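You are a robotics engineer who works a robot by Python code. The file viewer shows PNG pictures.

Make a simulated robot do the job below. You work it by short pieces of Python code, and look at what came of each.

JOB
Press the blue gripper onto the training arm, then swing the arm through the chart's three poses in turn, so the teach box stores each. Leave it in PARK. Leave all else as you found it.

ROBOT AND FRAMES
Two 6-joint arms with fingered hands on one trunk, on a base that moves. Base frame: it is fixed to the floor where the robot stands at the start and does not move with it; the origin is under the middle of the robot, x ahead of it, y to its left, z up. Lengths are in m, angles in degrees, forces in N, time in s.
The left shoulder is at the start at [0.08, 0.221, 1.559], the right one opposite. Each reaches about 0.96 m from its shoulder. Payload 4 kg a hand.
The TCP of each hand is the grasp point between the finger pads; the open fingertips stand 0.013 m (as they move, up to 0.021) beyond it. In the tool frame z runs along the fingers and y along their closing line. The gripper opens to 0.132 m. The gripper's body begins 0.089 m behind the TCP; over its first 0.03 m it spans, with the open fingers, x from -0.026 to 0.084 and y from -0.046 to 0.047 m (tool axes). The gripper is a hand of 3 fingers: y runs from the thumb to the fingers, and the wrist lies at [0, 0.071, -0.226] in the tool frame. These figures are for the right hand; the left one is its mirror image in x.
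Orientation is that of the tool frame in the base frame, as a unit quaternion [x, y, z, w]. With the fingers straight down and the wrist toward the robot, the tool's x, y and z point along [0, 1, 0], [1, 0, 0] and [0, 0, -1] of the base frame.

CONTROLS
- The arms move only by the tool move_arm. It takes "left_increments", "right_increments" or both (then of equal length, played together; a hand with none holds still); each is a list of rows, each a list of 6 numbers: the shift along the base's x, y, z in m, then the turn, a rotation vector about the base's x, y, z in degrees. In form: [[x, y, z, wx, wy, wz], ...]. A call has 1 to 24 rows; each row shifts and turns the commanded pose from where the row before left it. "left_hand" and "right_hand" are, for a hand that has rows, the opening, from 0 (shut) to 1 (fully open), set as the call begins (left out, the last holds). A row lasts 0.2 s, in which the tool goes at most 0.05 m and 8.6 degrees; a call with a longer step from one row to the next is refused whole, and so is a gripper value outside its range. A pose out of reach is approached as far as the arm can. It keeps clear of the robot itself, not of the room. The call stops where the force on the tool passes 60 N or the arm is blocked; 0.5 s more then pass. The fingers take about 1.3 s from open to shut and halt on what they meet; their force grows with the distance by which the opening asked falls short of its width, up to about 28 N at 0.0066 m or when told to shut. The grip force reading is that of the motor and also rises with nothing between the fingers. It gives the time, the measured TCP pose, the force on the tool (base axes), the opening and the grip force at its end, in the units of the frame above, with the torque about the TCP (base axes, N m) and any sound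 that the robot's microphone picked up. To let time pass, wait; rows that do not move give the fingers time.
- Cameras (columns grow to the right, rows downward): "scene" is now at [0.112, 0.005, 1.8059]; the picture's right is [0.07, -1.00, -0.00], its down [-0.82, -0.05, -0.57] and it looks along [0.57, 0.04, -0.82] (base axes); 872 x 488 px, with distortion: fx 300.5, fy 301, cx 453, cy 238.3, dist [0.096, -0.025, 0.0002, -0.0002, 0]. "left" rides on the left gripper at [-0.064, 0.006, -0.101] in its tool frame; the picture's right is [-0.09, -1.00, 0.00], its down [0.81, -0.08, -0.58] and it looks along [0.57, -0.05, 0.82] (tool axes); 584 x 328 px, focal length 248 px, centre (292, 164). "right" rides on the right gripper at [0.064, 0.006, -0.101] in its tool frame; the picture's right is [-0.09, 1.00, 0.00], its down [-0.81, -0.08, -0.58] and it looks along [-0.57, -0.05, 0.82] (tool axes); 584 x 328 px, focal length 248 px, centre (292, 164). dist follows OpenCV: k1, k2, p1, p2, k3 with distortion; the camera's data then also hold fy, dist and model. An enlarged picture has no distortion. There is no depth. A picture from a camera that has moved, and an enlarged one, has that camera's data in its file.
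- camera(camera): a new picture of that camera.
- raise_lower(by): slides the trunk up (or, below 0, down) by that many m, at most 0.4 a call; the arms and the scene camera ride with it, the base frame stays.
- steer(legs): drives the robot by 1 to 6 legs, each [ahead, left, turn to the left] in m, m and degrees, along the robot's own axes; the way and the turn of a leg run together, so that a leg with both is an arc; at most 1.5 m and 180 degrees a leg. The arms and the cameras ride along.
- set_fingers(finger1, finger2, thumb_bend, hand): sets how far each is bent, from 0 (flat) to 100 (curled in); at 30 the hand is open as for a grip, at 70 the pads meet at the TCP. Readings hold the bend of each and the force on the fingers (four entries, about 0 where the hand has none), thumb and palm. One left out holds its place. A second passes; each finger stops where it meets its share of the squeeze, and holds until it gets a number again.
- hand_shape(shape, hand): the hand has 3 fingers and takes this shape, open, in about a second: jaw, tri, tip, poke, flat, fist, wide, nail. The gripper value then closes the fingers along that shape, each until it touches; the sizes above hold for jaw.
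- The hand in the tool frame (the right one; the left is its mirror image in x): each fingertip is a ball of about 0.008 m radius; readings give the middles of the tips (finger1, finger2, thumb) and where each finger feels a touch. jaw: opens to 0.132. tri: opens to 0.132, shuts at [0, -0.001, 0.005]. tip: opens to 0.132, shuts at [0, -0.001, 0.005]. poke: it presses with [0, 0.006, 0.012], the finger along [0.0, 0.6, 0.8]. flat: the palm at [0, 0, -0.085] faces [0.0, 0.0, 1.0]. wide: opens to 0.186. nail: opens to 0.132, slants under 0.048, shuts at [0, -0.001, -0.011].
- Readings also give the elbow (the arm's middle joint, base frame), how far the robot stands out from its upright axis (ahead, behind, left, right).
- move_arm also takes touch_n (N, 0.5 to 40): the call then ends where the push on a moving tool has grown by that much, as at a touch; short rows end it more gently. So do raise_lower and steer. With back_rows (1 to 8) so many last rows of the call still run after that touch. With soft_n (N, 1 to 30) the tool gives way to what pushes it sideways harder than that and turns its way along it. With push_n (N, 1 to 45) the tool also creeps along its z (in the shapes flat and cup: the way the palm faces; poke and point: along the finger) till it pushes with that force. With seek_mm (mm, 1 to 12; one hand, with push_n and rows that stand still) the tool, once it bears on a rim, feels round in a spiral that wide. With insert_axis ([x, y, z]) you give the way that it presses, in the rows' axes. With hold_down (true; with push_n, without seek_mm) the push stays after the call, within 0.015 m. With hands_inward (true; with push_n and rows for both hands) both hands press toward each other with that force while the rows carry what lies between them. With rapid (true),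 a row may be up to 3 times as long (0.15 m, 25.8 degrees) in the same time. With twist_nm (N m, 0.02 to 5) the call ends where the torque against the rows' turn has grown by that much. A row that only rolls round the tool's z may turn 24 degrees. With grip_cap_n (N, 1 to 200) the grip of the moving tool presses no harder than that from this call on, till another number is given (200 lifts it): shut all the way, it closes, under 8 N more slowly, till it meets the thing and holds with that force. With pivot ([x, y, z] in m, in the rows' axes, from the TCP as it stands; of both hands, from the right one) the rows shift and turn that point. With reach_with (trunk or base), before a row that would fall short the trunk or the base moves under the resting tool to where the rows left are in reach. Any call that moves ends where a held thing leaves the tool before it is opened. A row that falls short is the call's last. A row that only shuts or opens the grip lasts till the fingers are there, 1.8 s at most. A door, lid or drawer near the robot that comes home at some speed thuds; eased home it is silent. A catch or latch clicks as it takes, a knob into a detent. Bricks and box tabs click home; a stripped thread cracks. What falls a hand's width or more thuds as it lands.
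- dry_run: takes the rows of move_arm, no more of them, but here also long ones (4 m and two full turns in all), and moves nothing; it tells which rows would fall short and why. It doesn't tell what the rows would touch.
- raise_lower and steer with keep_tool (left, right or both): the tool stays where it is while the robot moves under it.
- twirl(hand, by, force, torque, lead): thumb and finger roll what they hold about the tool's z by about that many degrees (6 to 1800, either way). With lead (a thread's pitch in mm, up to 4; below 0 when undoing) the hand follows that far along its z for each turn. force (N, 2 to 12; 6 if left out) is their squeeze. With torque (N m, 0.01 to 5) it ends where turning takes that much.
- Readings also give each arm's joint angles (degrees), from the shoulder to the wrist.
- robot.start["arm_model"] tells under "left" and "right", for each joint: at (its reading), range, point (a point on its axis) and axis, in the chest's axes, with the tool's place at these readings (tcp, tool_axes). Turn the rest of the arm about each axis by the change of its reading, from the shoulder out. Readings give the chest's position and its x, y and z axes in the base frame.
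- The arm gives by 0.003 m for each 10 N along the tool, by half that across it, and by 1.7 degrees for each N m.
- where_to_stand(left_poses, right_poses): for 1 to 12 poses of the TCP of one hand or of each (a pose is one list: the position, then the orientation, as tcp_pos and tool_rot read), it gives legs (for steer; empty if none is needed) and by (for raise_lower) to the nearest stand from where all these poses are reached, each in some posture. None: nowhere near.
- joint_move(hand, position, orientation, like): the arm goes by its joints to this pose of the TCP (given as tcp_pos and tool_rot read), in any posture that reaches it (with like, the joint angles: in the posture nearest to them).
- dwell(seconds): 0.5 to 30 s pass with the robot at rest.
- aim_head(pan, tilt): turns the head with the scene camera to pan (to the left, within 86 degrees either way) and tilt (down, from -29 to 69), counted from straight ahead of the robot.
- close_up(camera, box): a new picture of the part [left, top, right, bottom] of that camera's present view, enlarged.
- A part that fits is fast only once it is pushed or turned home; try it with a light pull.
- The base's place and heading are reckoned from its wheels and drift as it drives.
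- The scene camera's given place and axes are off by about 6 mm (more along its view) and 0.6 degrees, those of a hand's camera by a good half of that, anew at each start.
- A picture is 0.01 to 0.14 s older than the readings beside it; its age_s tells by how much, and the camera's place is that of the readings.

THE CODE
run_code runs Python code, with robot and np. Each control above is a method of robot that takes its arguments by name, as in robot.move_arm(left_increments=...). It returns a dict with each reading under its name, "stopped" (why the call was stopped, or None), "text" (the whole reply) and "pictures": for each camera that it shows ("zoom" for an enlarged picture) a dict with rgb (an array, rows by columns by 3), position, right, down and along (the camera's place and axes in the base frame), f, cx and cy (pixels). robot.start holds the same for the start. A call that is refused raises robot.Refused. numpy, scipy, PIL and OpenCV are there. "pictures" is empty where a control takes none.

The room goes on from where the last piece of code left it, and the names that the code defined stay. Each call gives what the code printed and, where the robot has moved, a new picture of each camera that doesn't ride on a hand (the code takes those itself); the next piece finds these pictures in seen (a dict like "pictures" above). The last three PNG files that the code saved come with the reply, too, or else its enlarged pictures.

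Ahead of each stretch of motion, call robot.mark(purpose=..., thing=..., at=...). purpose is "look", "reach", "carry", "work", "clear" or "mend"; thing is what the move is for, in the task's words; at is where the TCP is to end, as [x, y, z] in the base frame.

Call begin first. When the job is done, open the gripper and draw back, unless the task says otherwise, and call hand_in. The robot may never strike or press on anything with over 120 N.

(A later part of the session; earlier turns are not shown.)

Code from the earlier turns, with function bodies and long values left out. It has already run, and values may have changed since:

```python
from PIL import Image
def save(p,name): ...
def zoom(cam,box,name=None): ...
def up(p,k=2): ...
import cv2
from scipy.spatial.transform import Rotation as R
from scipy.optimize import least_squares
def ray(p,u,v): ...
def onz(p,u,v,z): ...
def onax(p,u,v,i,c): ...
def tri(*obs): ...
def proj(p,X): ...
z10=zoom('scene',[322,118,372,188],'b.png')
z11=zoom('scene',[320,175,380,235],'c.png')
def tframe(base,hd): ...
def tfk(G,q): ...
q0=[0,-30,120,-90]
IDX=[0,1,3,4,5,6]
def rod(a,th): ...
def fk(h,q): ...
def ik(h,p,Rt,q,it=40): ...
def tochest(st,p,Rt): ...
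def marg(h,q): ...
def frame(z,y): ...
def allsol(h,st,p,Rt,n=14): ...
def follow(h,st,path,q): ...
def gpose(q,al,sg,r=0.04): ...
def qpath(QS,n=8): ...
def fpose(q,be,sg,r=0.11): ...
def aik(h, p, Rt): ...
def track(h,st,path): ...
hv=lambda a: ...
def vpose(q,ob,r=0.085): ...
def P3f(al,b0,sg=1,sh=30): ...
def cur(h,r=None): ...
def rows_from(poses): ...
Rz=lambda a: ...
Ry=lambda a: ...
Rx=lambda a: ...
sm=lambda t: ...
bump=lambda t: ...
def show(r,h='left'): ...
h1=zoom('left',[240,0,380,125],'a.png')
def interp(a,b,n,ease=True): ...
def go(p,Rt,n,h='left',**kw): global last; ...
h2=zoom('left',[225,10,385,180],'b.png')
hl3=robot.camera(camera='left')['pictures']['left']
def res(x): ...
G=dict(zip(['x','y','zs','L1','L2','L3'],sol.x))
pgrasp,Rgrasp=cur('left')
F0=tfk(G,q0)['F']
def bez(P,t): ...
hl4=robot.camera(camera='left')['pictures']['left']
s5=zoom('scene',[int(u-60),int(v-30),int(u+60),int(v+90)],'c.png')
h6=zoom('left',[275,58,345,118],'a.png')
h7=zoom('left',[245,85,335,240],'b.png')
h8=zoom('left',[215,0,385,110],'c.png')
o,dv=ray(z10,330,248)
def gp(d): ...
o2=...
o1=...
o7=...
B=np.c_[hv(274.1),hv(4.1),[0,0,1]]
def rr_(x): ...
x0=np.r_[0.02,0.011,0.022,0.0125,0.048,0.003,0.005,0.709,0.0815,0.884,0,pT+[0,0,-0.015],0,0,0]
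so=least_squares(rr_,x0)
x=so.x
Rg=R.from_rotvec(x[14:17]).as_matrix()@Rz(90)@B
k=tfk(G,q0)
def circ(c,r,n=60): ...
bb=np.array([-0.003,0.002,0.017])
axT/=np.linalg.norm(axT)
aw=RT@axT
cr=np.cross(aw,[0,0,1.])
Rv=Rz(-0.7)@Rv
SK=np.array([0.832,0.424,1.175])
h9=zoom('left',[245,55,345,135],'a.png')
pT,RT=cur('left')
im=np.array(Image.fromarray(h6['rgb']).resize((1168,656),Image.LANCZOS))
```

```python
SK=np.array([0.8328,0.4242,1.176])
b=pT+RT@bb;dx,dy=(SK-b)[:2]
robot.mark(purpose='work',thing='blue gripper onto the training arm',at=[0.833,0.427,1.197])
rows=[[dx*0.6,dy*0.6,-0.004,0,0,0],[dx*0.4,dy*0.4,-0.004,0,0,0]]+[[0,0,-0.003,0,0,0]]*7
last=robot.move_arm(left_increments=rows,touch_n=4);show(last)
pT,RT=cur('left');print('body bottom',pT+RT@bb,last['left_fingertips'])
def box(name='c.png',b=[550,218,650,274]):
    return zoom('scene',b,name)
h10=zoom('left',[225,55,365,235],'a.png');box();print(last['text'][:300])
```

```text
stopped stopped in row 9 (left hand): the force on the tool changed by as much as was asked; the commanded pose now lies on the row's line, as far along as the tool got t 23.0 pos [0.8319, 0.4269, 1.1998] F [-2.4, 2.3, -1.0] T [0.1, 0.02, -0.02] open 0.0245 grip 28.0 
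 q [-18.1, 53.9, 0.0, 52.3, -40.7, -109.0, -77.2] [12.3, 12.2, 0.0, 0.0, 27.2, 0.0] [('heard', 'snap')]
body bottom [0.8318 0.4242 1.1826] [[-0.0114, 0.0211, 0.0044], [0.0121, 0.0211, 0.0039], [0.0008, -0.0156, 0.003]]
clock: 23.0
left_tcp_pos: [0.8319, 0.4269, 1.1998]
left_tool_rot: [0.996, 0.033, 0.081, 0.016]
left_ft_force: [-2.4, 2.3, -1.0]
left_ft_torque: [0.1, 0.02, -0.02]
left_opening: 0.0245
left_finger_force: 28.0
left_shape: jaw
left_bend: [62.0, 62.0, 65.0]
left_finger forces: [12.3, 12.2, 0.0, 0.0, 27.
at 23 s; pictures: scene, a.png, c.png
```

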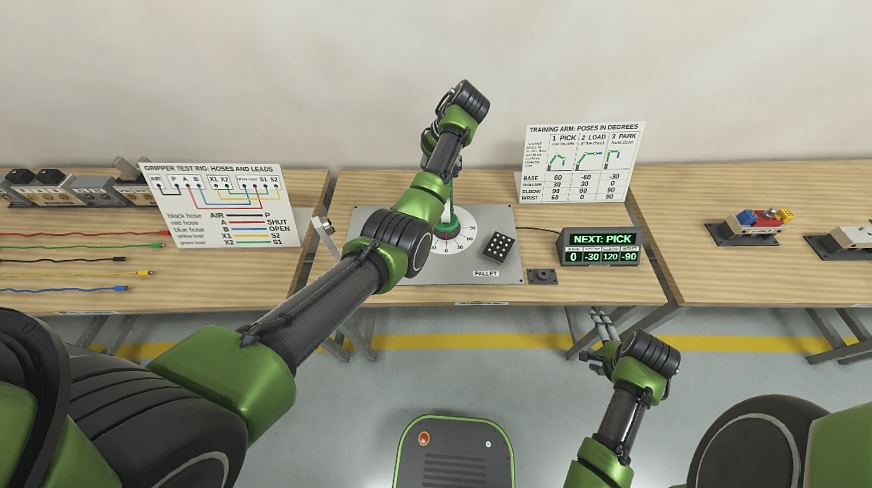

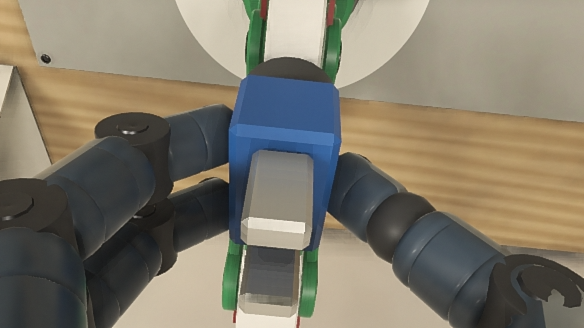

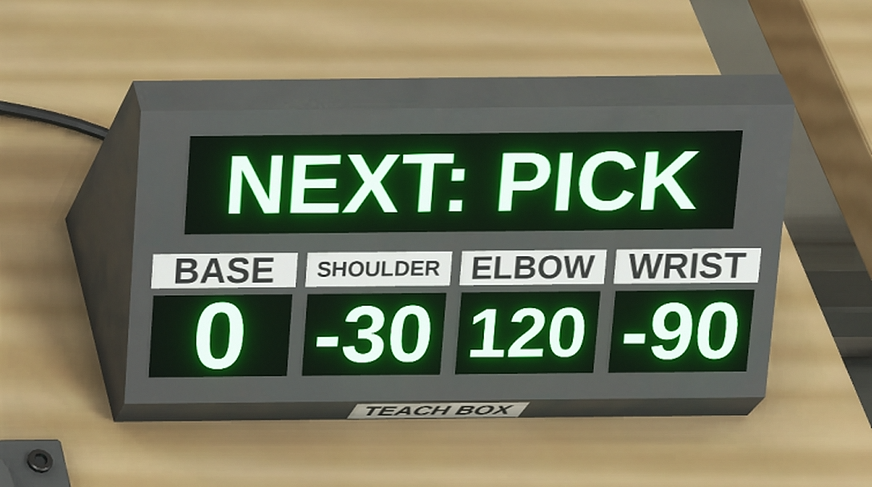

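```python
G.update(x=0.892,y=0.429,zs=0.9705,L1=0.18,L2=0.15,L3=0.05,hd=4.1)
def link(q,which='tool'):
    k=tfk(G,q);d=k['t'] if which=='tool' else k['v']
    return k['W'],np.c_[np.cross(k['s'],d),k['s'],d]     # axes: n, s, along
def attach(q,pose,which='tool'):
    o,Rl=link(q,which);return Rl.T@(pose[0]-o),Rl.T@pose[1],which
def held(q,A):
    o,Rl=link(q,A[2]);return o+Rl@A[0],Rl@A[1]
def stand(): 
    c=last['chest position'];return [c[0],c[1],np.degrees(np.arctan2(last['chest axes'][0][1],last['chest axes'][0][0])),c[2]]
def qline(a,b,n,ease=0.4):
    a,b=np.array(a,float),np.array(b,float);ts=np.linspace(0,1,n+1);ts=(1-ease)*ts+ease*sm(ts);return [a+(b-a)*t for t in ts]
A1=attach(q0,cur('left'));print(A1[0],stand())
Q=qline(q0,[0,-30,120,-45],7)+qline([0,-30,120,-45],[0,0,60,60],14)[1:]
P=[held(q,A1) for q in Q];m,qs=track('left',stand(),P)[0];print(m,qs[::2].round())
print(robot.dry_run(left_increments=rows_from(P))['text'])
def wrench(q,r=None):
    r=r or last;F=np.array(r['left_ft_force'])-[0,0,0];Tq=np.array(r['left_ft_torque']);p=np.array(r['left_tcp_pos']);k=tfk(G,q)
    m=lambda o,a:round(float((Tq+np.cross(p-o,F))@a),2)
    return dict(base=m(k['S'],np.array([0,0,1.])),sh=m(k['S'],k['s']),el=m(k['E'],k['s']),wr=m(k['W'],k['s']),grip=round(float(Tq@k['s']),2))
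robot.mark(purpose='work',thing="training arm's wrist toward PICK",at=list(map(float,P[-1][0])))
last=robot.move_arm(left_increments=rows_from(P[:8]));show(last);print(wrench(Q[7]),last['left_fingertips'],P[7][0])
h11=zoom('left',[225,55,365,235],'a.png');box()
```

```text
[ 0.0001 -0.0022  0.0734] [0.089, 0.3509, np.float64(-0.2807470727160841), 1.5585]
6.915413693759817 [[ -18.   55.   50.  -40. -108.  -77.]
 [ -20.   43.   69.  -45. -107.  -75.]
 [ -23.   31.   85.  -50. -100.  -67.]
 [ -26.   22.   92.  -56.  -91.  -56.]
 [ -28.   17.   95.  -61.  -86.  -47.]
 [ -30.   11.   97.  -68.  -82.  -37.]
 [ -33.    6.   97.  -78.  -78.  -23.]
 [ -34.    3.   92.  -90.  -76.   -5.]
 [ -35.    3.   84. -102.  -79.   14.]
 [ -34.    6.   73. -112.  -84.   30.]
 [ -33.   11.   61. -119.  -90.   44.]]
every row is in reach
left fingertips at the last pose, as now bent (base frame): [[0.711, 0.396, 1.182], [0.696, 0.395, 1.2], [0.702, 0.431, 1.191]]
stopped None t 24.9 pos [0.7806, 0.4226, 1.1793] F [-1.5, 1.6, 3.4] T [0.06, 0.01, 0.06] open 0.0245 grip 28.5 
 q [-27.1, 18.9, 0.0, 94.0, -59.3, -88.3, -51.1] [13.1, 12.7, 0.1, 0.1, 27.5, 0.0] []
{'base': -0.13, 'sh': -0.1, 'el': -0.62, 'wr': -0.11, 'grip': -0.01} [[-0.0114, 0.0211, 0.0044], [0.0121, 0.0211, 0.0039], [-0.0002, -0.0151, 0.0029]] [0.7801 0.4232 1.1782]
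at 25 s; pictures: scene, a.png, c.png
```

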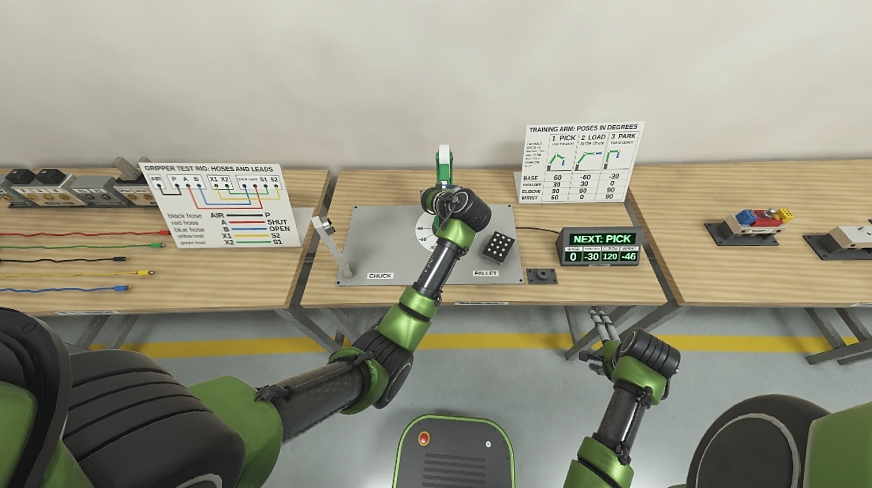

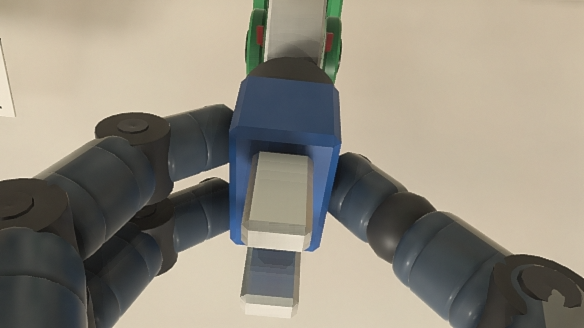

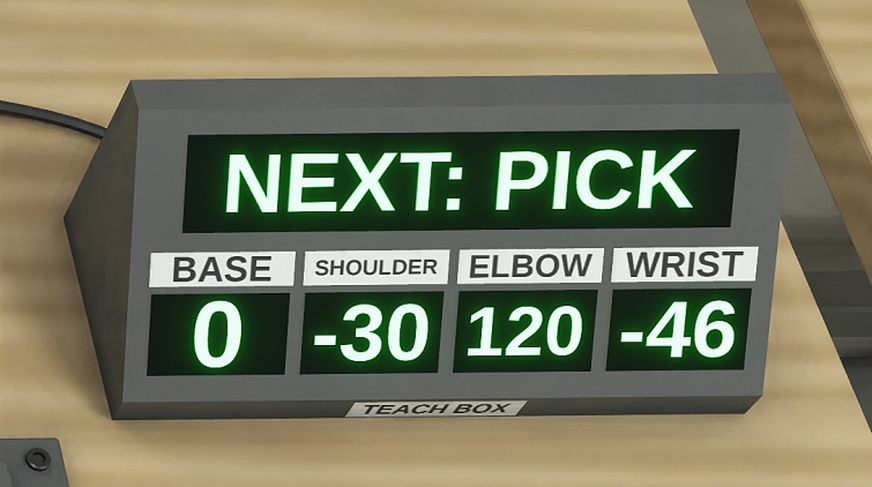

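```python
last=robot.move_arm(left_increments=rows_from(P[7:15]));show(last);print(Q[14],wrench(Q[14]),last['left_fingertips'],P[14][0])
h11=zoom('left',[225,55,365,235],'a.png');box()
```

```text
stopped None t 27.1 pos [0.7201, 0.4169, 1.1935] F [0.8, -0.2, -0.3] T [-0.01, 0.0, -0.02] open 0.0244 grip 27.9 
 q [-34.6, 3.1, 0.0, 93.2, -90.2, -76.3, -5.1] [12.7, 12.5, 0.0, 0.0, 25.2, 0.0] [('heard', 'pop')]
[  0.  -15.   90.    7.5] {'base': 0.02, 'sh': -0.12, 'el': 0.03, 'wr': 0.01, 'grip': -0.0} [[-0.0114, 0.0211, 0.0044], [0.0121, 0.0211, 0.0039], [-0.0002, -0.0151, 0.0029]] [0.7212 0.419  1.1927]
at 27 s; pictures: scene, a.png, c.png
```

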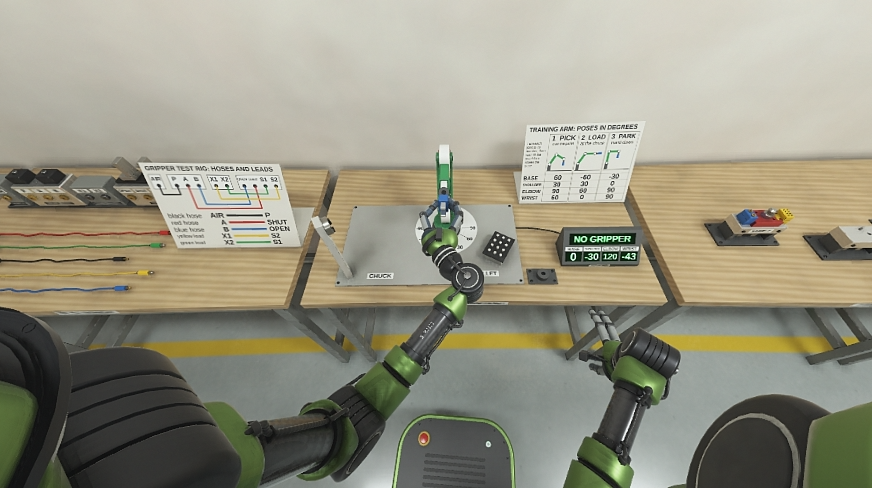

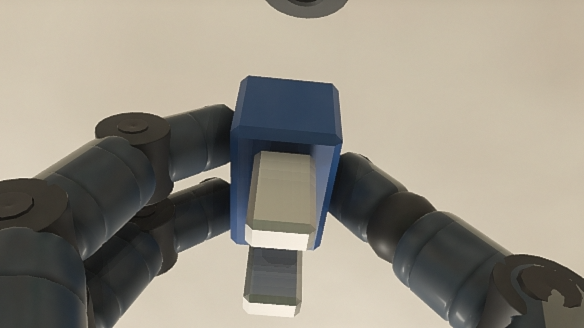

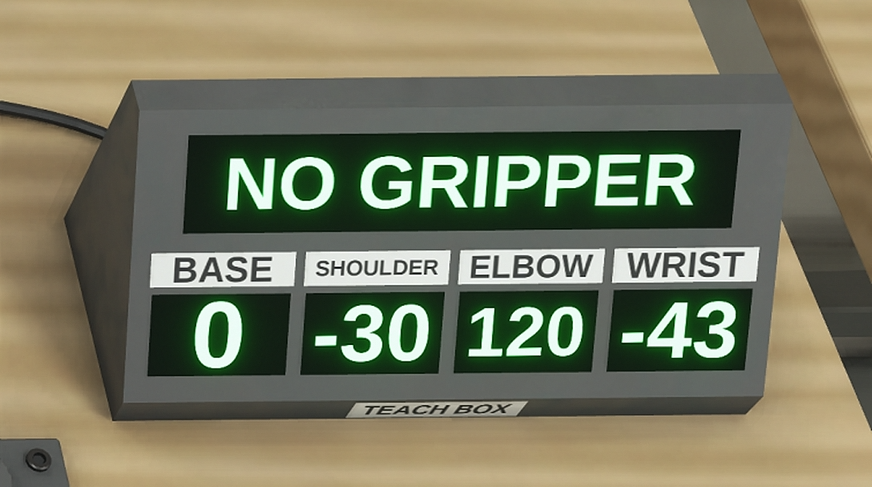

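```python
Aoff=attach([0,-30,120,-45.6],(np.array([0.7806,0.4229,1.1793]),P[7][1]));print(Aoff[0])
qn=[0,-30,120,-42.8];pt,Rt_=held(qn,Aoff);tv=tfk(G,qn)['t']
robot.mark(purpose='mend',thing='blue gripper back onto the training arm',at=list(map(float,pt)))
go(pt+0.0245*tv,Rt_,6)
h12=zoom('left',[245,55,345,135])
im=Image.new('RGB',(584,656));im.paste(Image.fromarray(h9['rgb']),(0,0));im.paste(Image.fromarray(h12['rgb']),(0,328));im.resize((1168,1312),Image.LANCZOS).save('a.png')
print(pt+0.0245*tv,np.degrees(R.from_matrix(cur('left')[1]@Rt_.T).as_rotvec()))
```

```text
[-0.0002 -0.0019  0.0739]
stopped None t 29.0 pos [0.7614, 0.4222, 1.193] F [0.7, 0.3, -1.6] T [0.01, -0.02, -0.02] open 0.0244 grip 28.5 
 q [-28.7, 15.9, 0.0, 98.9, -61.3, -89.0, -50.5] [12.4, 12.3, 0.0, 0.0, 24.7, 0.0] []
[0.7602 0.4214 1.1934] [ 0.2806  0.3482 -0.0249]
at 29 s; pictures: scene, a.png
```

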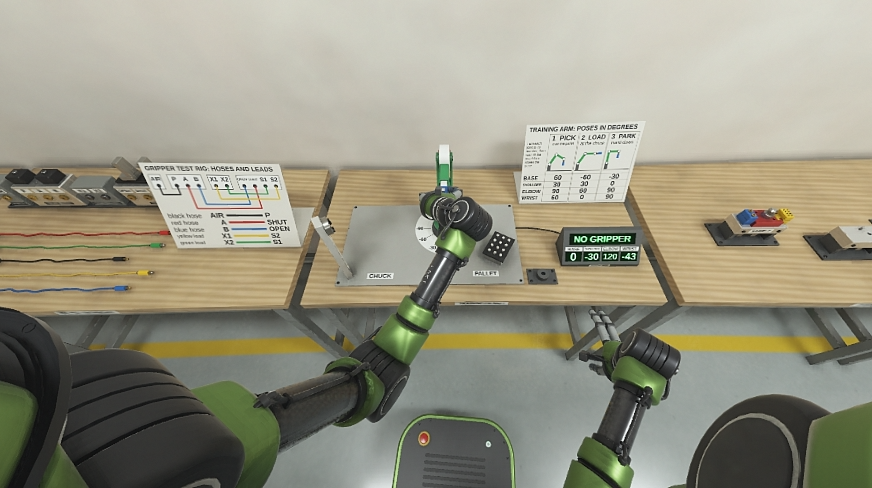

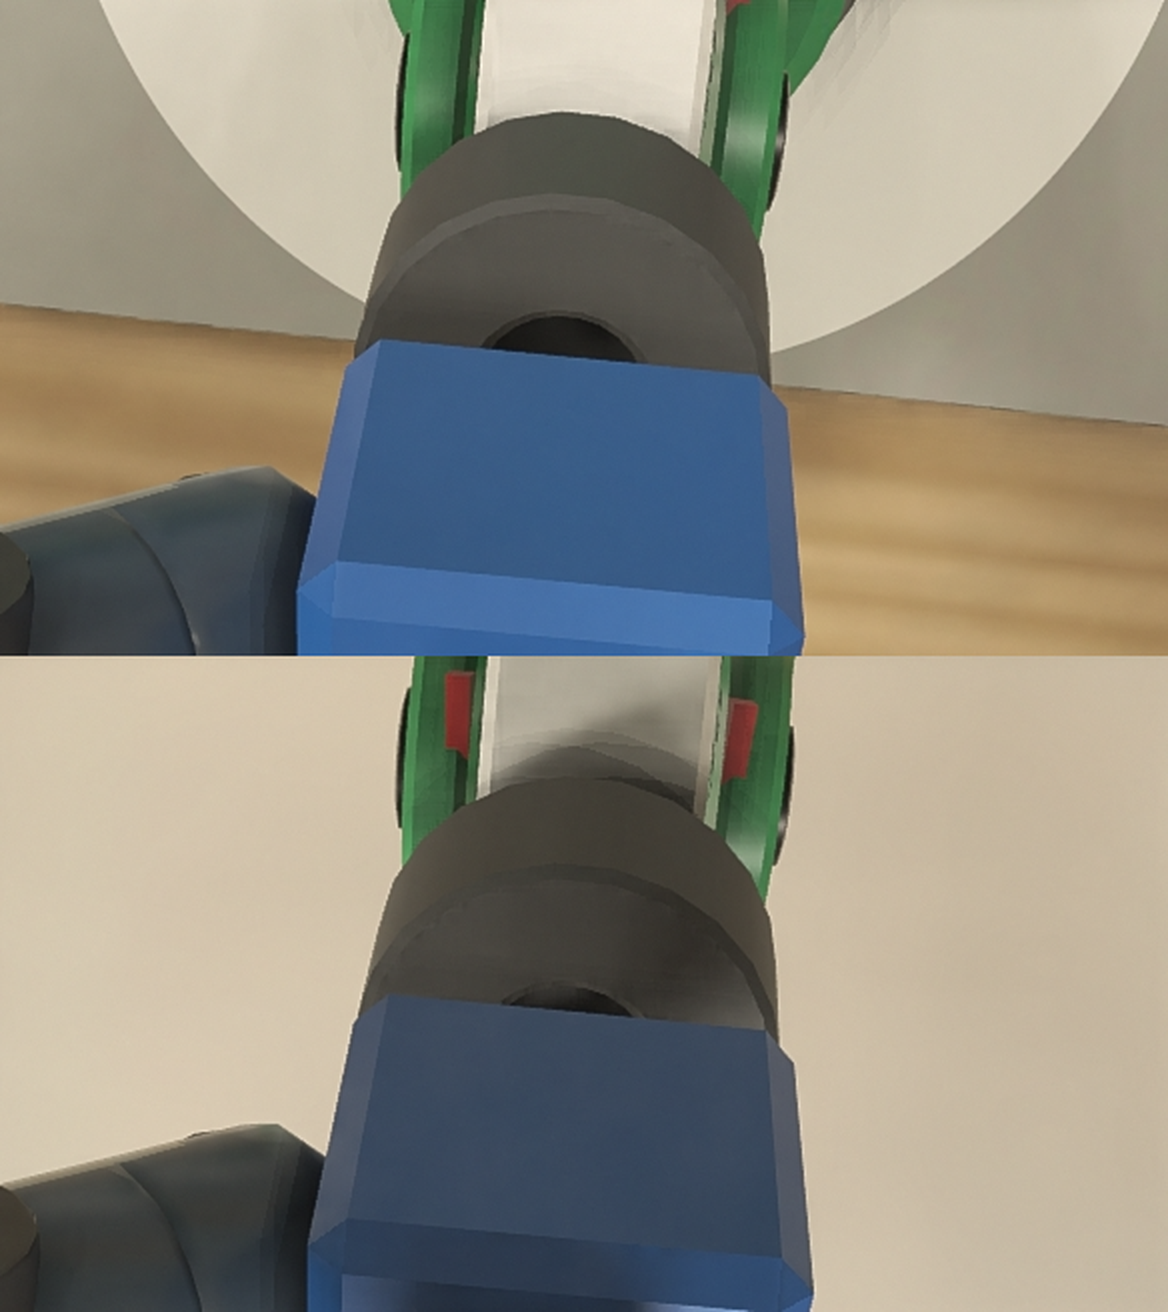

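```python
pc,Rc=cur('left');k=tfk(G,qn);nv=np.cross(k['s'],k['t'])
d=pt-pc;al=d@tv;lat=d-al*tv-0.0007*nv;lat[1]=-0.0009;print(al,lat)
rows=[list(lat*0.6-0.004*tv)+[0,0,0],list(lat*0.4-0.004*tv)+[0,0,0]]+[list(-0.003*tv)+[0,0,0]]*5+[list(-0.0015*tv)+[0,0,0]]*2
last=robot.move_arm(left_increments=rows,touch_n=6);show(last);print((cur('left')[0]-pt)@tv,last['left_fingertips'])
h13=zoom('left',[225,55,365,235],'a.png');box()
```

```text
-0.023299092335999555 [ 0.0001 -0.0009  0.0001]
stopped stopped in row 9 (left hand): the force on the tool changed by as much as was asked; the commanded pose now lies on the row's line, as far along as the tool got t 31.5 pos [0.7773, 0.4219, 1.178] F [-2.7, -0.9, 1.4] T [0.06, 0.01, 0.03] open 0.0244 grip 28.1 
 q [-27.6, 17.5, 0.0, 94.1, -61.0, -86.7, -48.2] [13.2, 12.5, 0.0, 0.1, 25.8, 0.0] [('heard', 'snap')]
0.0014867624760173878 [[-0.0114, 0.0211, 0.0044], [0.0121, 0.0211, 0.0039], [-0.0002, -0.0151, 0.0029]]
at 32 s; pictures: scene, a.png, c.png
```

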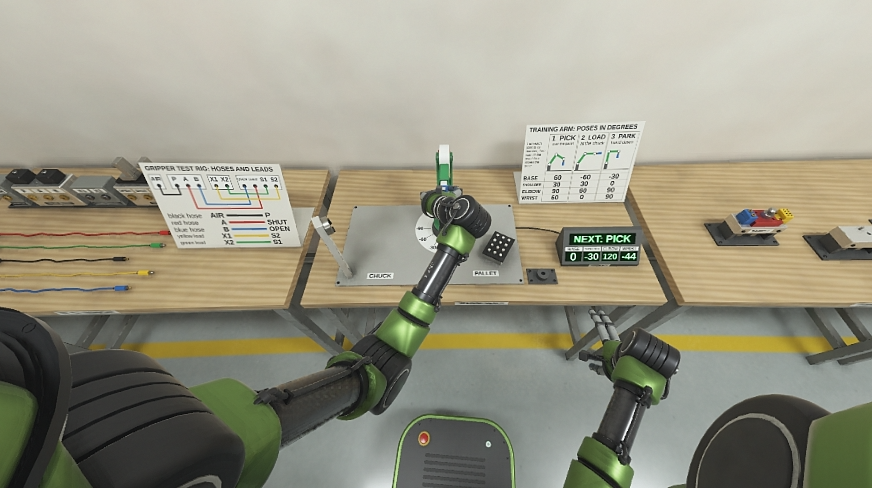

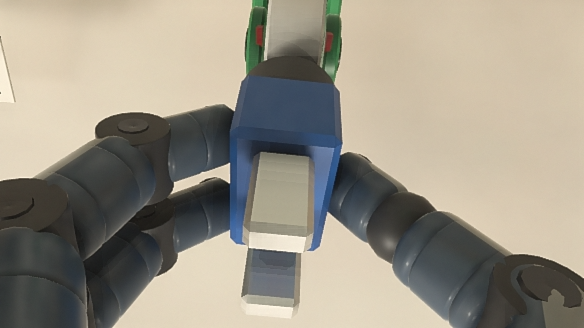

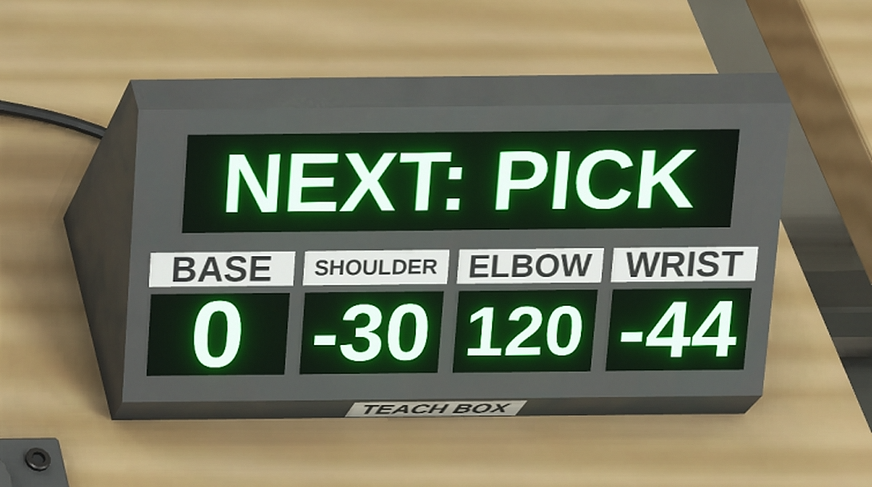

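```python
pc,Rc=cur('left');qa=[0,-30,120,-44]
print(attach(qa,(pc,Rc))[0])
Rp=frame(np.cos(np.radians(236))*np.array([0,0,1.])+np.sin(np.radians(236))*tfk(G,qa)['f'],tfk(G,qa)['s']);print(np.degrees(R.from_matrix(Rp@Rc.T).as_rotvec()))
tipT=np.array([-0.012,0.012,0.005])
def pushpose(q,Rh,t=0.070,n=-0.028,s=0.003,tip=tipT):
    o,Rl=link(q);return o+Rl@np.array([n,s,t])-Rh@tip,Rh
pre=pushpose(qa,Rp,n=-0.033)
Pa=[(pc,Rc)]*2+interp((pc,Rc),pre,4)
Qb=qline(qa,[0,-30,120,59.5],16)
Pb=[pre,pre]+[pushpose(q,Rp,t=0.068+0.005*i/16,n=-0.028-0.003*(i==0)) for i,q in enumerate(Qb)]
print(track('left',stand(),Pa+Pb)[0][1][::4].round());print(pre[0],Pb[-1][0])
print(robot.dry_run(left_increments=rows_from(Pa[2:]+Pb[1:]))['text'])
robot.mark(purpose='reach',thing="training arm's wrist",at=list(map(float,pre[0])))
last=robot.move_arm(left_increments=rows_from(Pa),left_hand=0.36);show(last)
h14=zoom('left',[150,0,450,235],'a.png')
```

```text
[ 0.001  -0.0011  0.0754]
[0.6514 0.7415 1.6054]
[[-28.  18.  93. 119.  87. 132.]
 [-26.  21.  92. 119.  87. 130.]
 [-25.  24.  91. 119.  88. 128.]
 [-27.  20.  93. 119.  89. 130.]
 [-28.  16.  94. 118.  88. 133.]
 [-28.  14.  90. 118.  86. 139.]
 [-28.  15.  83. 117.  82. 143.]]
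[0.8067 0.4319 1.2115] [0.773  0.4295 1.0904]
every row is in reach
left fingertips at the last pose, as now bent (base frame): [[0.773, 0.409, 1.078], [0.786, 0.41, 1.098], [0.776, 0.446, 1.088]]
stopped None t 34.9 pos [0.8087, 0.4333, 1.2102] F [0.4, -0.3, -1.0] T [0.0, 0.02, 0.0] open 0.0467 grip 0.1 
 q [-25.4, 23.1, 0.0, 91.8, -60.8, -88.2, -51.9] [0.0, 0.0, 0.1, 0.0, 0.1, 0.0] []
at 35 s; pictures: scene, a.png
```

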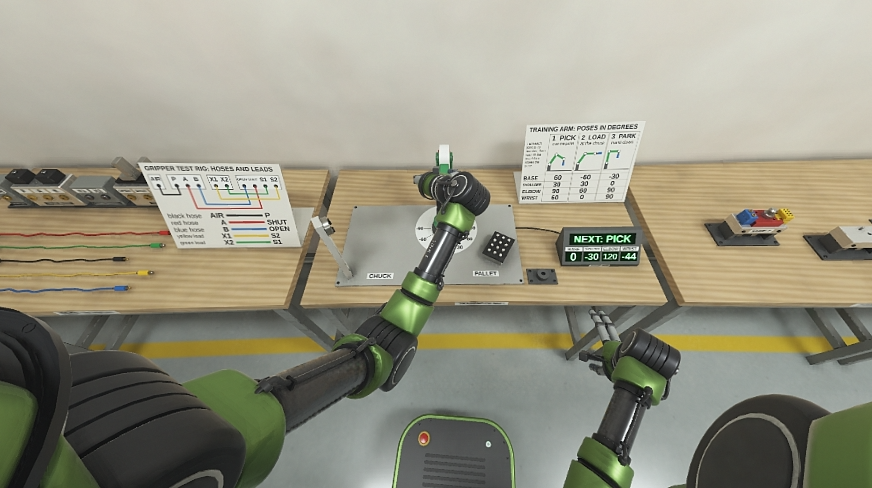

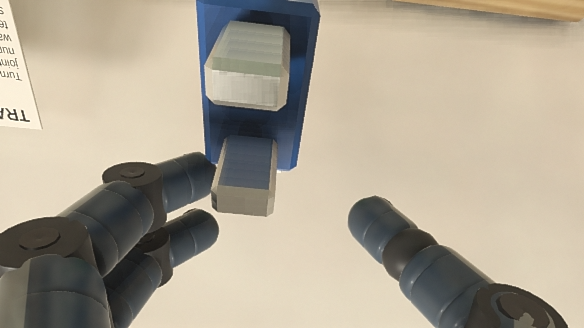

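```python
Qb=qline(qa,[0,-30,120,59],16)
c=cur('left')
Pb=[c,c,c]+[pushpose(q,Rp,t=0.068+0.005*i/16,n=-0.028-0.003*(i==0)) for i,q in enumerate(Qb)][1:]
robot.mark(purpose='work',thing="training arm's wrist to 60",at=list(map(float,Pb[-1][0])))
last=robot.move_arm(left_increments=rows_from(Pb),left_hand=0.06);show(last);print(Pb[-1][0],last['left_fingertips'],wrench(Qb[-1]))
h15=zoom('left',[150,0,450,235],'a.png');box()
```

```text
stopped None t 40.5 pos [0.7724, 0.4297, 1.0916] F [-1.1, 0.0, 0.6] T [-0.04, 0.03, 0.02] open 0.0083 grip 0.2 
 q [-27.7, 15.1, 0.0, 83.2, -62.7, -82.3, -36.3] [1.6, 0.0, 0.0, 0.0, 0.1, 0.1] []
[0.7726 0.4295 1.091 ] [[-0.0119, 0.0126, 0.0049], [0.0122, 0.0118, 0.0055], [-0.0001, -0.0136, 0.0046]] {'base': 0.02, 'sh': 0.03, 'el': -0.2, 'wr': -0.11, 'grip': -0.03}
at 41 s; pictures: scene, a.png, c.png
```

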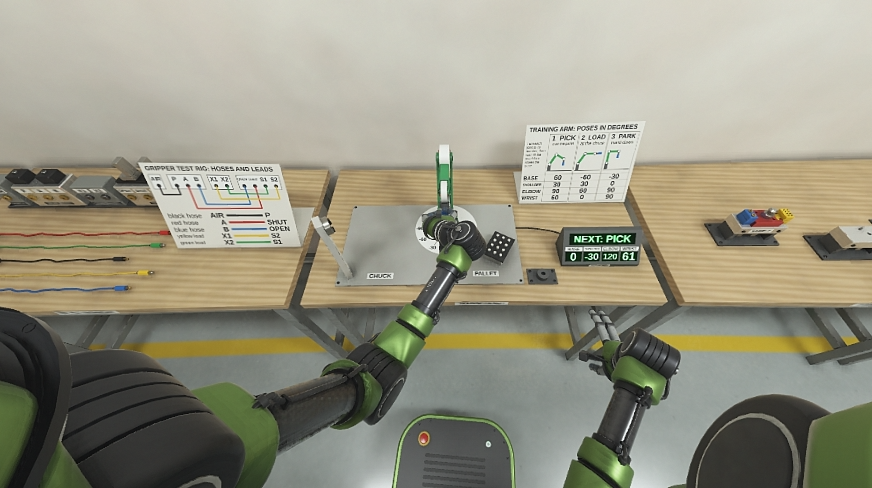

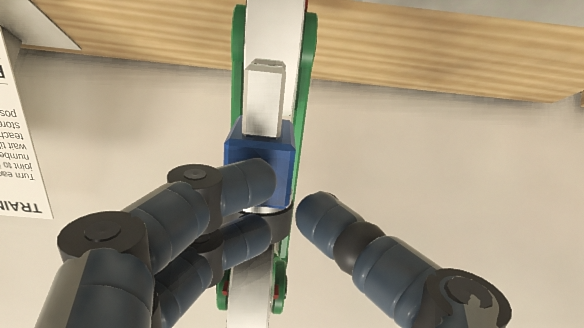

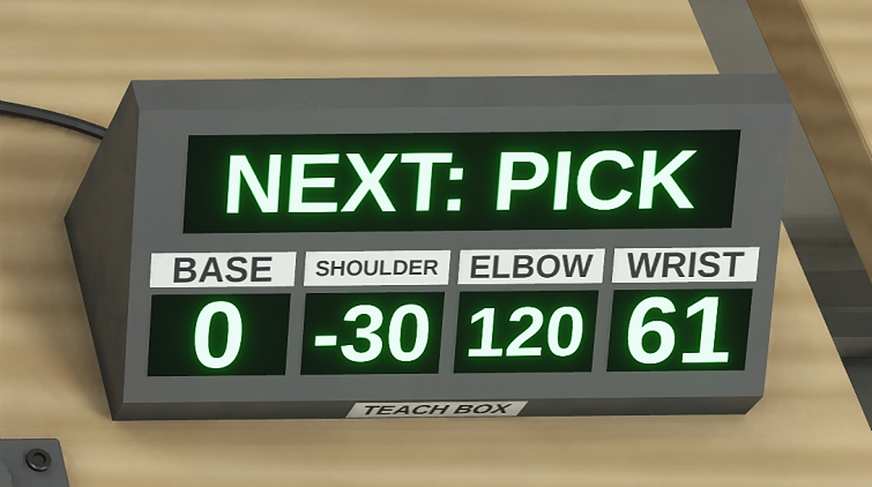

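```python
G0=dict(G);G0.update(x=0.8976,y=0.4301,zs=0.9713,L1=0.1804,L2=0.1522)
k0=tfk(G0,q0)
def loc(X): d=X-k0['E'];return np.array([d@k0['v'],d@k0['s'],d[2]]).round(4)
for h_ in (0.008,0.010,0.012):
  print(h_,[loc(onz(z10,u,v,k0['E'][2]+h_)) for u,v in ((374,156),(437,156),(409,249),(378,249))])
Image.fromarray(z10['rgb'][100:420,290:520]).resize((920,1280),Image.LANCZOS).save('a.png')
Image.fromarray(hl4['rgb'][100:280,420:584]).resize((984,1080),Image.LANCZOS).save('b.png')
s6=zoom('scene',[300,205,400,290],'c.png')
```

```text
0.008 [array([ 0.0348, -0.0184,  0.008 ]), array([0.035 , 0.0123, 0.008 ]), array([0.1031, 0.0121, 0.008 ]), array([ 0.103 , -0.0025,  0.008 ])]
0.01 [array([ 0.0374, -0.0173,  0.01  ]), array([0.0376, 0.0134, 0.01  ]), array([0.1055, 0.0132, 0.01  ]), array([ 0.1054, -0.0014,  0.01  ])]
0.012 [array([ 0.04  , -0.0161,  0.012 ]), array([0.0402, 0.0145, 0.012 ]), array([0.1079, 0.0142, 0.012 ]), array([ 0.1078, -0.0002,  0.012 ])]
at 41 s; pictures: a.png, b.png, c.png
```

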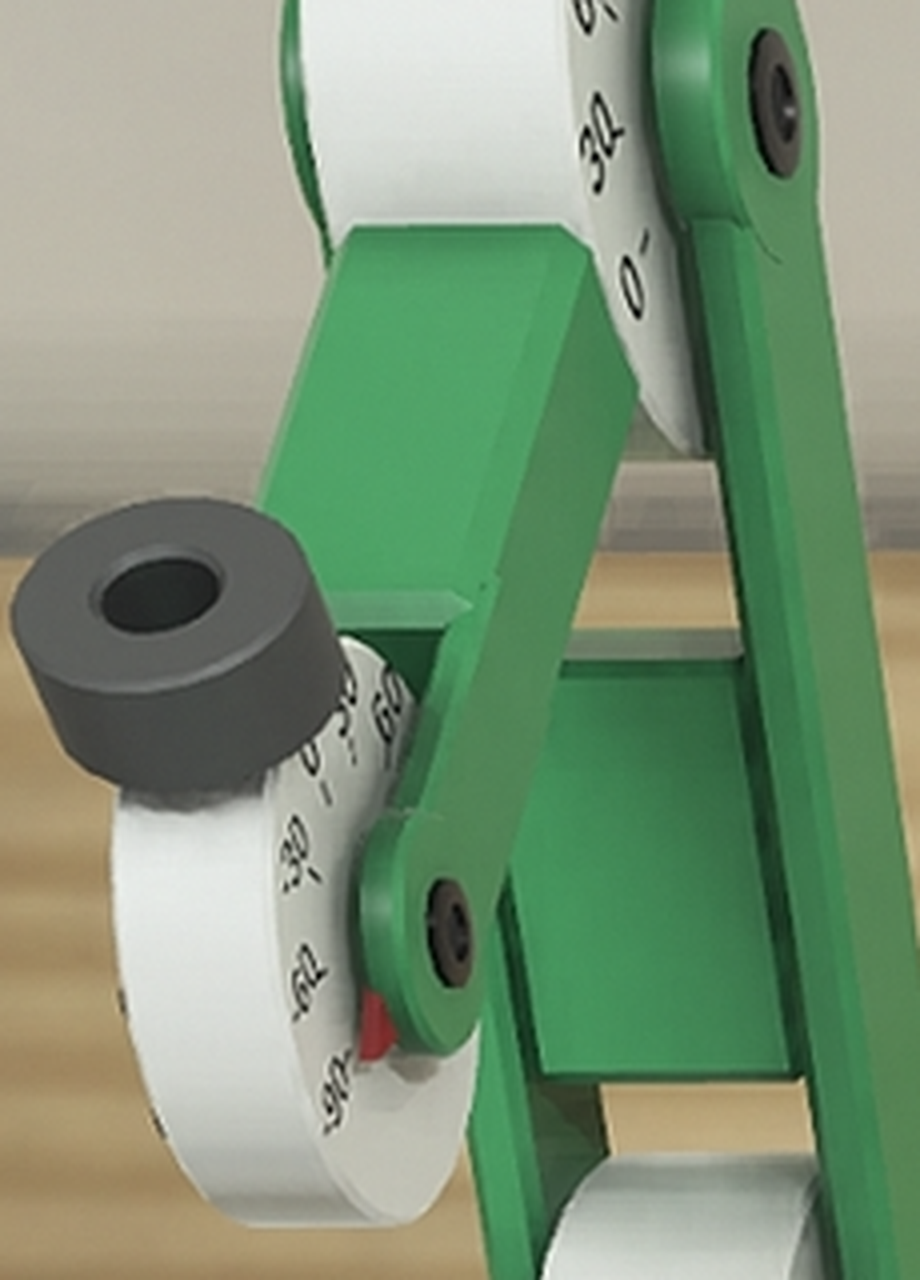

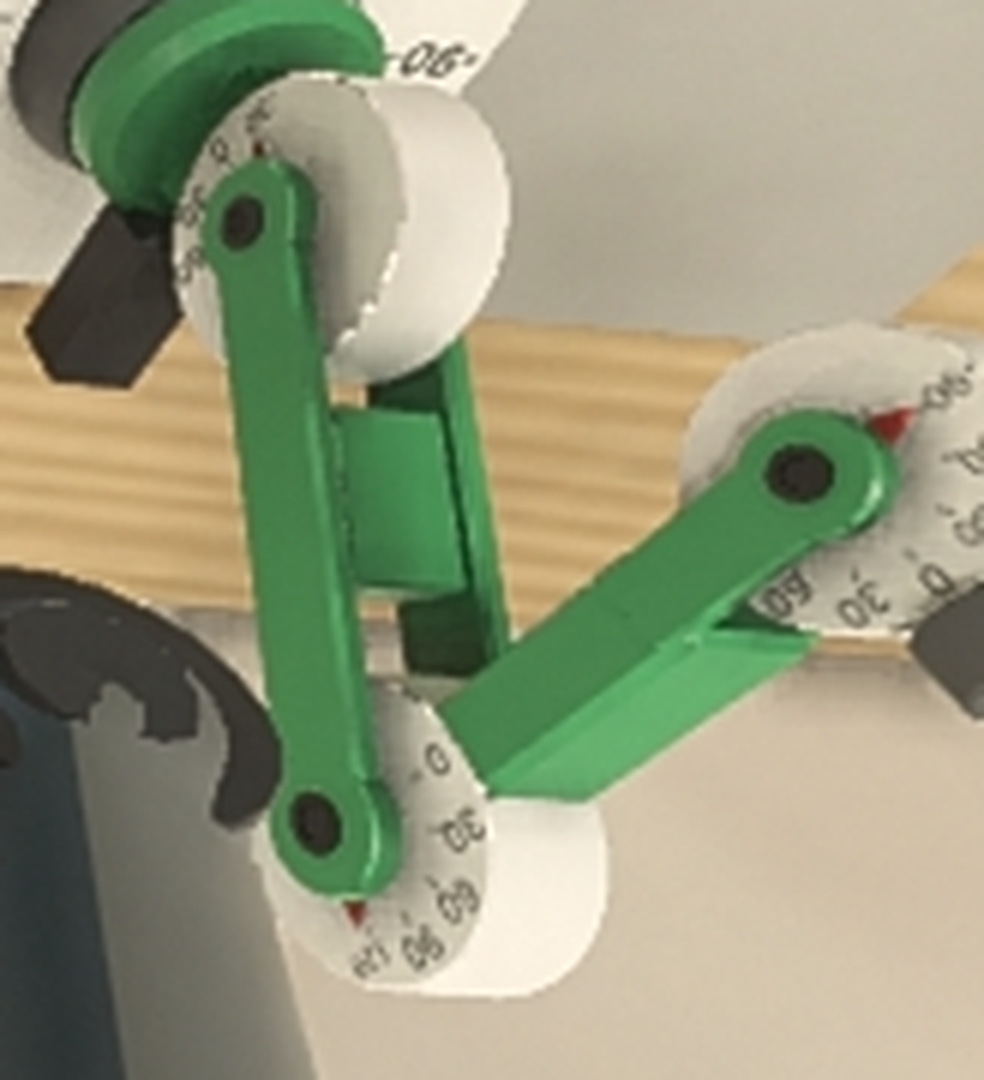

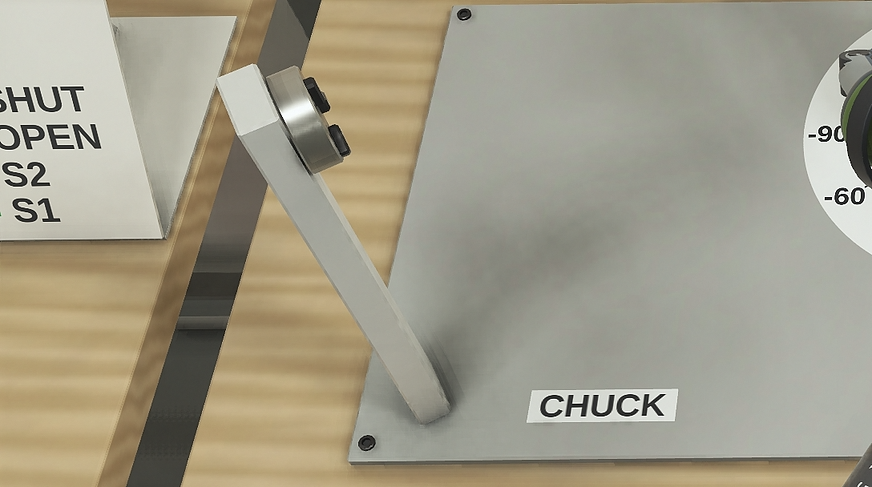

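```python
pb=onz(s6,432,410,0.858);print('post base',pb)
o,dv=ray(s6,245,100);t=((pb-o)[:2]@dv[:2])/(dv[:2]@dv[:2]);print('top',o+dv*t)
print('chuck',onz(s6,330,118,1.127),onz(s6,290,125,1.127),'model',tfk(G,[-60,30,60,0])['W']+0.106*tfk(G,[-60,30,60,0])['t'])
fC=tframe(-60,G['hd'])[0];POST=np.array([pb[0],pb[1],0])+[0,0.005,0]
OBS=[(POST+[0,0,z],0.022) for z in np.linspace(0.87,1.15,10)]+[(POST-0.025*fC+[0,0,1.127],0.035)]
def segd(a,b,p): t=np.clip((p-a)@(b-a)/((b-a)@(b-a)),0,1);return np.linalg.norm(a+t*(b-a)-p)
def caps(q,st,pose):
    x,Rx_,Pj,A=fk('left',q);Rs=Rz(st[2]);o=np.array([st[0],st[1],st[3]]);Pj=Pj@Rs.T+o;p,Rt=pose
    T=lambda v:p+Rt@np.array(v)
    return [(Pj[2],Pj[3],0.07),(Pj[3],Pj[4],0.048),(Pj[4],T([0,0,-0.13]),0.055),(T([0,0,-0.13]),T([0,0,-0.09]),0.047),(T([0,0,-0.101]),T([-0.066,0.006,-0.101]),0.022),(T([0,0.03,-0.09]),T([0,0.045,-0.02]),0.022),(T([0,-0.03,-0.09]),T([0,-0.045,-0.02]),0.014)]
def clear(P,qs,st=None,obs=None):
    st=st or stand();return np.array([min(segd(a,b,c)-r-rc for a,b,r in caps(q,st,pp) for c,rc in (obs or OBS)) for pp,q in zip(P,qs)]).round(3)
def trk(P,st=None):
    st=st or stand();qn=np.array(last['left_joint angles'])[IDX]
    r=track('left',st,P)
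    if r[0][1] is None: return r[0]
    return min(r,key=lambda x:abs(x[1][0][4]-qn[4]))
for ob in (15,25,35):
    Pv=[vpose(q,ob,0.085) for q in qpath([[0,-30,120,61],[60,30,90,61],[15,30,60,61]],4)]
    for m,qs in track('left',stand(),Pv):
        print(ob,round(m),None if qs is None else (qs[::2].round().tolist(),clear(Pv,qs)))
    print([round(float(np.linalg.norm(p+Rt@[0,0.0707,-0.2257]-np.array([0.164,0.572,1.5586]))),3) for p,Rt in Pv])
```

```text
post base [0.6651 0.7443 0.858 ]
top [0.6647 0.7447 1.1678]
chuck [0.6864 0.7245 1.127 ] [0.681  0.7428 1.127 ] model [0.698  0.7155 1.1264]
15 -999 None
[0.755, 0.666, 0.609, 0.609, 0.67, 0.62, 0.584, 0.564, 0.567]
25 -999 None
[0.723, 0.643, 0.602, 0.62, 0.696, 0.637, 0.588, 0.555, 0.545]
35 -999 None
[0.693, 0.625, 0.601, 0.637, 0.726, 0.659, 0.599, 0.553, 0.529]
at 41 s; pictures: none, as the robot has not moved
```

```python
def vpose(q,ob,r=0.085,dip=0,back=0):
    k=tfk(G,q);n=np.cross(k['s'],k['v']);z=np.cos(np.radians(ob))*k['s']-np.sin(np.radians(ob))*k['v']
    z=np.cos(np.radians(dip))*z+np.sin(np.radians(dip))*n;Rt=frame(z,-n)
    return k['E']+r*k['v']-(0.003+back)*z,Rt
for ob,dip in ((30,0),(28,10),(30,12)):
    Pv=[vpose(q,ob,0.087,dip) for q in qpath([[0,-30,120,61],[60,30,90,61],[15,30,60,61]],4)]
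    for m,qs in track('left',stand(),Pv)[:1]:
        print(ob,dip,round(m),None if qs is None else (qs[::2].round().tolist(),clear(Pv,qs)))
    print([round(float(np.linalg.norm(p+Rt@[0,0.0707,-0.2257]-np.array([0.164,0.572,1.5586]))),3) for p,Rt in Pv])
```

```text
30 0 29 ([[5.0, 42.0, 36.0, 50.0, -60.0, -80.0], [-12.0, 11.0, 80.0, 7.0, -33.0, -24.0], [-37.0, 33.0, 31.0, -82.0, -52.0, 78.0], [-27.0, 6.0, 82.0, -28.0, -34.0, 19.0], [-7.0, 1.0, 97.0, 30.0, -57.0, -40.0]], array([0.061, 0.087, 0.178, 0.278, 0.339, 0.327, 0.284, 0.226, 0.163]))
[0.704, 0.63, 0.598, 0.626, 0.71, 0.646, 0.59, 0.55, 0.533]
28 10 38 ([[4.0, 43.0, 40.0, 38.0, -67.0, -72.0], [-13.0, 12.0, 85.0, 2.0, -49.0, -21.0], [-38.0, 30.0, 44.0, -63.0, -57.0, 58.0], [-27.0, 7.0, 87.0, -20.0, -50.0, 9.0], [-7.0, 5.0, 100.0, 23.0, -71.0, -36.0]], array([0.09 , 0.11 , 0.188, 0.28 , 0.342, 0.327, 0.284, 0.229, 0.171]))
[0.698, 0.618, 0.58, 0.606, 0.693, 0.626, 0.57, 0.533, 0.521]
30 12 40 ([[3.0, 41.0, 45.0, 35.0, -68.0, -67.0], [-14.0, 12.0, 86.0, -1.0, -51.0, -16.0], [-39.0, 32.0, 42.0, -62.0, -60.0, 60.0], [-29.0, 8.0, 88.0, -21.0, -53.0, 12.0], [-9.0, 5.0, 101.0, 20.0, -73.0, -32.0]], array([0.096, 0.12 , 0.196, 0.286, 0.346, 0.33 , 0.29 , 0.236, 0.179]))
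[0.691, 0.612, 0.577, 0.607, 0.697, 0.628, 0.57, 0.53, 0.516]
at 41 s; pictures: none, as the robot has not moved
```

```python
def armpts(q):
    k=tfk(G,q);P=[];s=k['s']
    def boxp(o,a,b,c,ra,rb,rc,st=0.006):
        for x in np.linspace(ra[0],ra[1],max(2,int((ra[1]-ra[0])/st)+1)):
            for y in np.linspace(-rb,rb,3):
                for z in np.linspace(-rc,rc,3): P.append(o+a*x+b*y+c*z)
    def disc(o,r,w):
        for a in np.linspace(0,2*np.pi,30):
            for rr in (r,0.6*r):
                for y in (-w,w): P.append(o+rr*(np.cos(a)*k['f']+np.sin(a)*np.array([0,0,1.]))+y*s)
    n=lambda d:np.cross(s,d)
    boxp(k['S'],k['u'],s,n(k['u']),(-0.015,0.195),0.028,0.013);disc(k['S'],0.043,0.016);disc(k['E'],0.043,0.016);disc(k['W'],0.035,0.009)
    boxp(k['E'],k['v'],s,n(k['v']),(0.04,0.163),0.016,0.012)
    boxp(k['W'],k['t'],s,n(k['t']),(0.035,0.05),0.014,0.014);boxp(k['W'],k['t'],s,n(k['t']),(0.056,0.08),0.0125,0.02);boxp(k['W'],k['t'],s,n(k['t']),(0.08,0.106),0.006,0.016)
    return np.array(P)
def handcaps(op):
    y=op/2+0.008;C=[]
    for x,sg in ((-0.012,1),(0.012,1),(0,-1)):
        pl_=[(x,sg*y,0.005),(x,sg*min(y+0.018,0.076),-0.010),(x,sg*min(y+0.024,0.072),-0.038),(x,sg*0.033,-0.095)]
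        C+=[(pl_[0],pl_[1],0.0085),(pl_[1],pl_[2],0.011),(pl_[2],pl_[3],0.011)]
    C+=[((0,0,-0.125),(0,0,-0.14),0.046),((0,0,-0.14),(0,0.0707,-0.2257),0.05),((0,0,-0.101),(-0.066,0.006,-0.101),0.021)]
    return C
def hclear(pose,op,pts):
    L=(pts-pose[0])@pose[1];best=(9,0)
    for i,(a,b,r) in enumerate(handcaps(op)):
        a,b=np.array(a),np.array(b);t=np.clip((L-a)@(b-a)/((b-a)@(b-a)),0,1);d=np.linalg.norm(a+t[:,None]*(b-a)-L,axis=1).min()-r
        best=min(best,(round(float(d),3),i))
    return best
def curve(a,b,ctrl,n,r0=0.0,r1=1.0,ease=0.5):
    rv=R.from_matrix(b[1]@a[1].T).as_rotvec();out=[]
    for t in np.linspace(0,1,n+1):
        te=(1-ease)*t+ease*sm(t);tr=np.clip((t-r0)/(r1-r0),0,1);tr=0.7*tr+0.3*sm(tr)
        out.append((bez([a[0]]+list(ctrl)+[b[0]],te),R.from_rotvec(rv*tr).as_matrix()@a[1]))
    return out
def lims(P): r=np.array(rows_from(P));return np.linalg.norm(r[:,:3],axis=1).max().round(3),np.linalg.norm(r[:,3:],axis=1).max().round(1)
qb=[0,-30,120,61];c=cur('left');preB=vpose(qb,28,0.087,10,back=0.05)
Pm=curve(c,preB,[c[0]+[-0.06,0.01,0.035],np.array([0.74,0.535,1.14]),preB[0]+[-0.05,0.04,0.004]],18,r0=0.03,r1=0.9)
pts=armpts(qb);print(lims(Pm),preB[0]);print([hclear(p,min(0.07,0.008+0.02*i),pts) for i,p in enumerate(Pm)])
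m,qs=trk(Pm);print(m,qs[::3].round(),clear(Pm,qs))
print([hclear(vpose(qb,28,0.087,10,back=b),0.06,pts) for b in (0.04,0.03,0.02,0.01,0)])
print(robot.dry_run(left_increments=rows_from(Pm))['text'])
```

```text
(np.float64(0.014), np.float64(6.3)) [0.8673 0.4734 1.1356]
[(0.003, 0), (0.012, 0), (0.022, 3), (0.028, 3), (0.032, 3), (0.035, 3), (0.036, 3), (0.037, 3), (0.039, 3), (0.042, 3), (0.041, 0), (0.039, 0), (0.038, 0), (0.036, 0), (0.033, 0), (0.031, 0), (0.029, 0), (0.027, 0), (0.025, 0)]
32.27050013075612 [[-27.  16.  82. -63. -82. -36.]
 [-24.  11.  95. -50. -82. -43.]
 [-13.   8. 104. -28. -82. -52.]
 [ -1.  12. 101.  -4. -82. -60.]
 [  7.  21.  86.  16. -82. -64.]
 [  9.  30.  66.  32. -79. -68.]
 [  8.  37.  53.  37. -75. -71.]] [0.218 0.213 0.206 0.195 0.181 0.165 0.146 0.128 0.109 0.092 0.078 0.069 0.064 0.062 0.06  0.059 0.058 0.06  0.063]
[(0.018, 0), (0.017, 0), (0.015, 6), (0.016, 6), (0.017, 0)]
every row is in reach
left fingertips at the last pose, as now bent (base frame): [[0.861, 0.46, 1.147], [0.881, 0.473, 1.147], [0.868, 0.471, 1.122]]
at 41 s; pictures: scene
```

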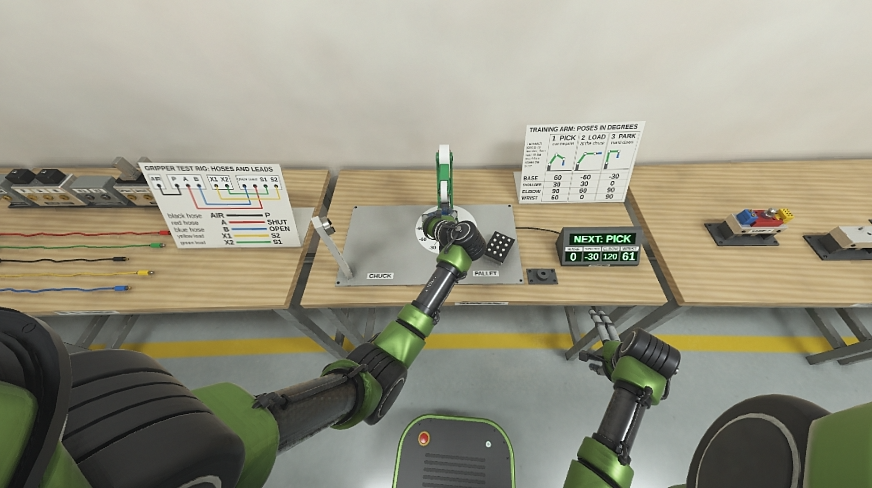

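```python
gB=vpose(qb,28,0.087,10)
robot.mark(purpose='reach',thing="training arm's forearm",at=list(map(float,gB[0])))
last=robot.move_arm(left_increments=rows_from(Pm),left_hand=0.46);show(last)
def overlay(p,q,name,k=2):
    im=np.array(up(p,k));pts=armpts(q);ok=(pts-p['position'])@p['along']>0.02
    for u,v in proj(p,pts[ok]): cv2.circle(im,(int((u+.5)*k),int((v+.5)*k)),1,(255,0,0),-1)
    Image.fromarray(im).save(name)
hl6=robot.camera(camera='left')['pictures']['left'];overlay(hl6,qb,'a.png');up(hl6).save('b.png');box()
```

```text
stopped None t 44.6 pos [0.8679, 0.473, 1.1362] F [0.5, 0.5, 0.4] T [0.0, -0.01, -0.01] open 0.0607 grip 0.1 
 q [8.0, 35.6, 0.0, 55.6, 37.3, -75.1, -70.2] [0.0, 0.0, 0.0, 0.0, 0.0, 0.0] []
at 45 s; pictures: scene, a.png, b.png, c.png
```

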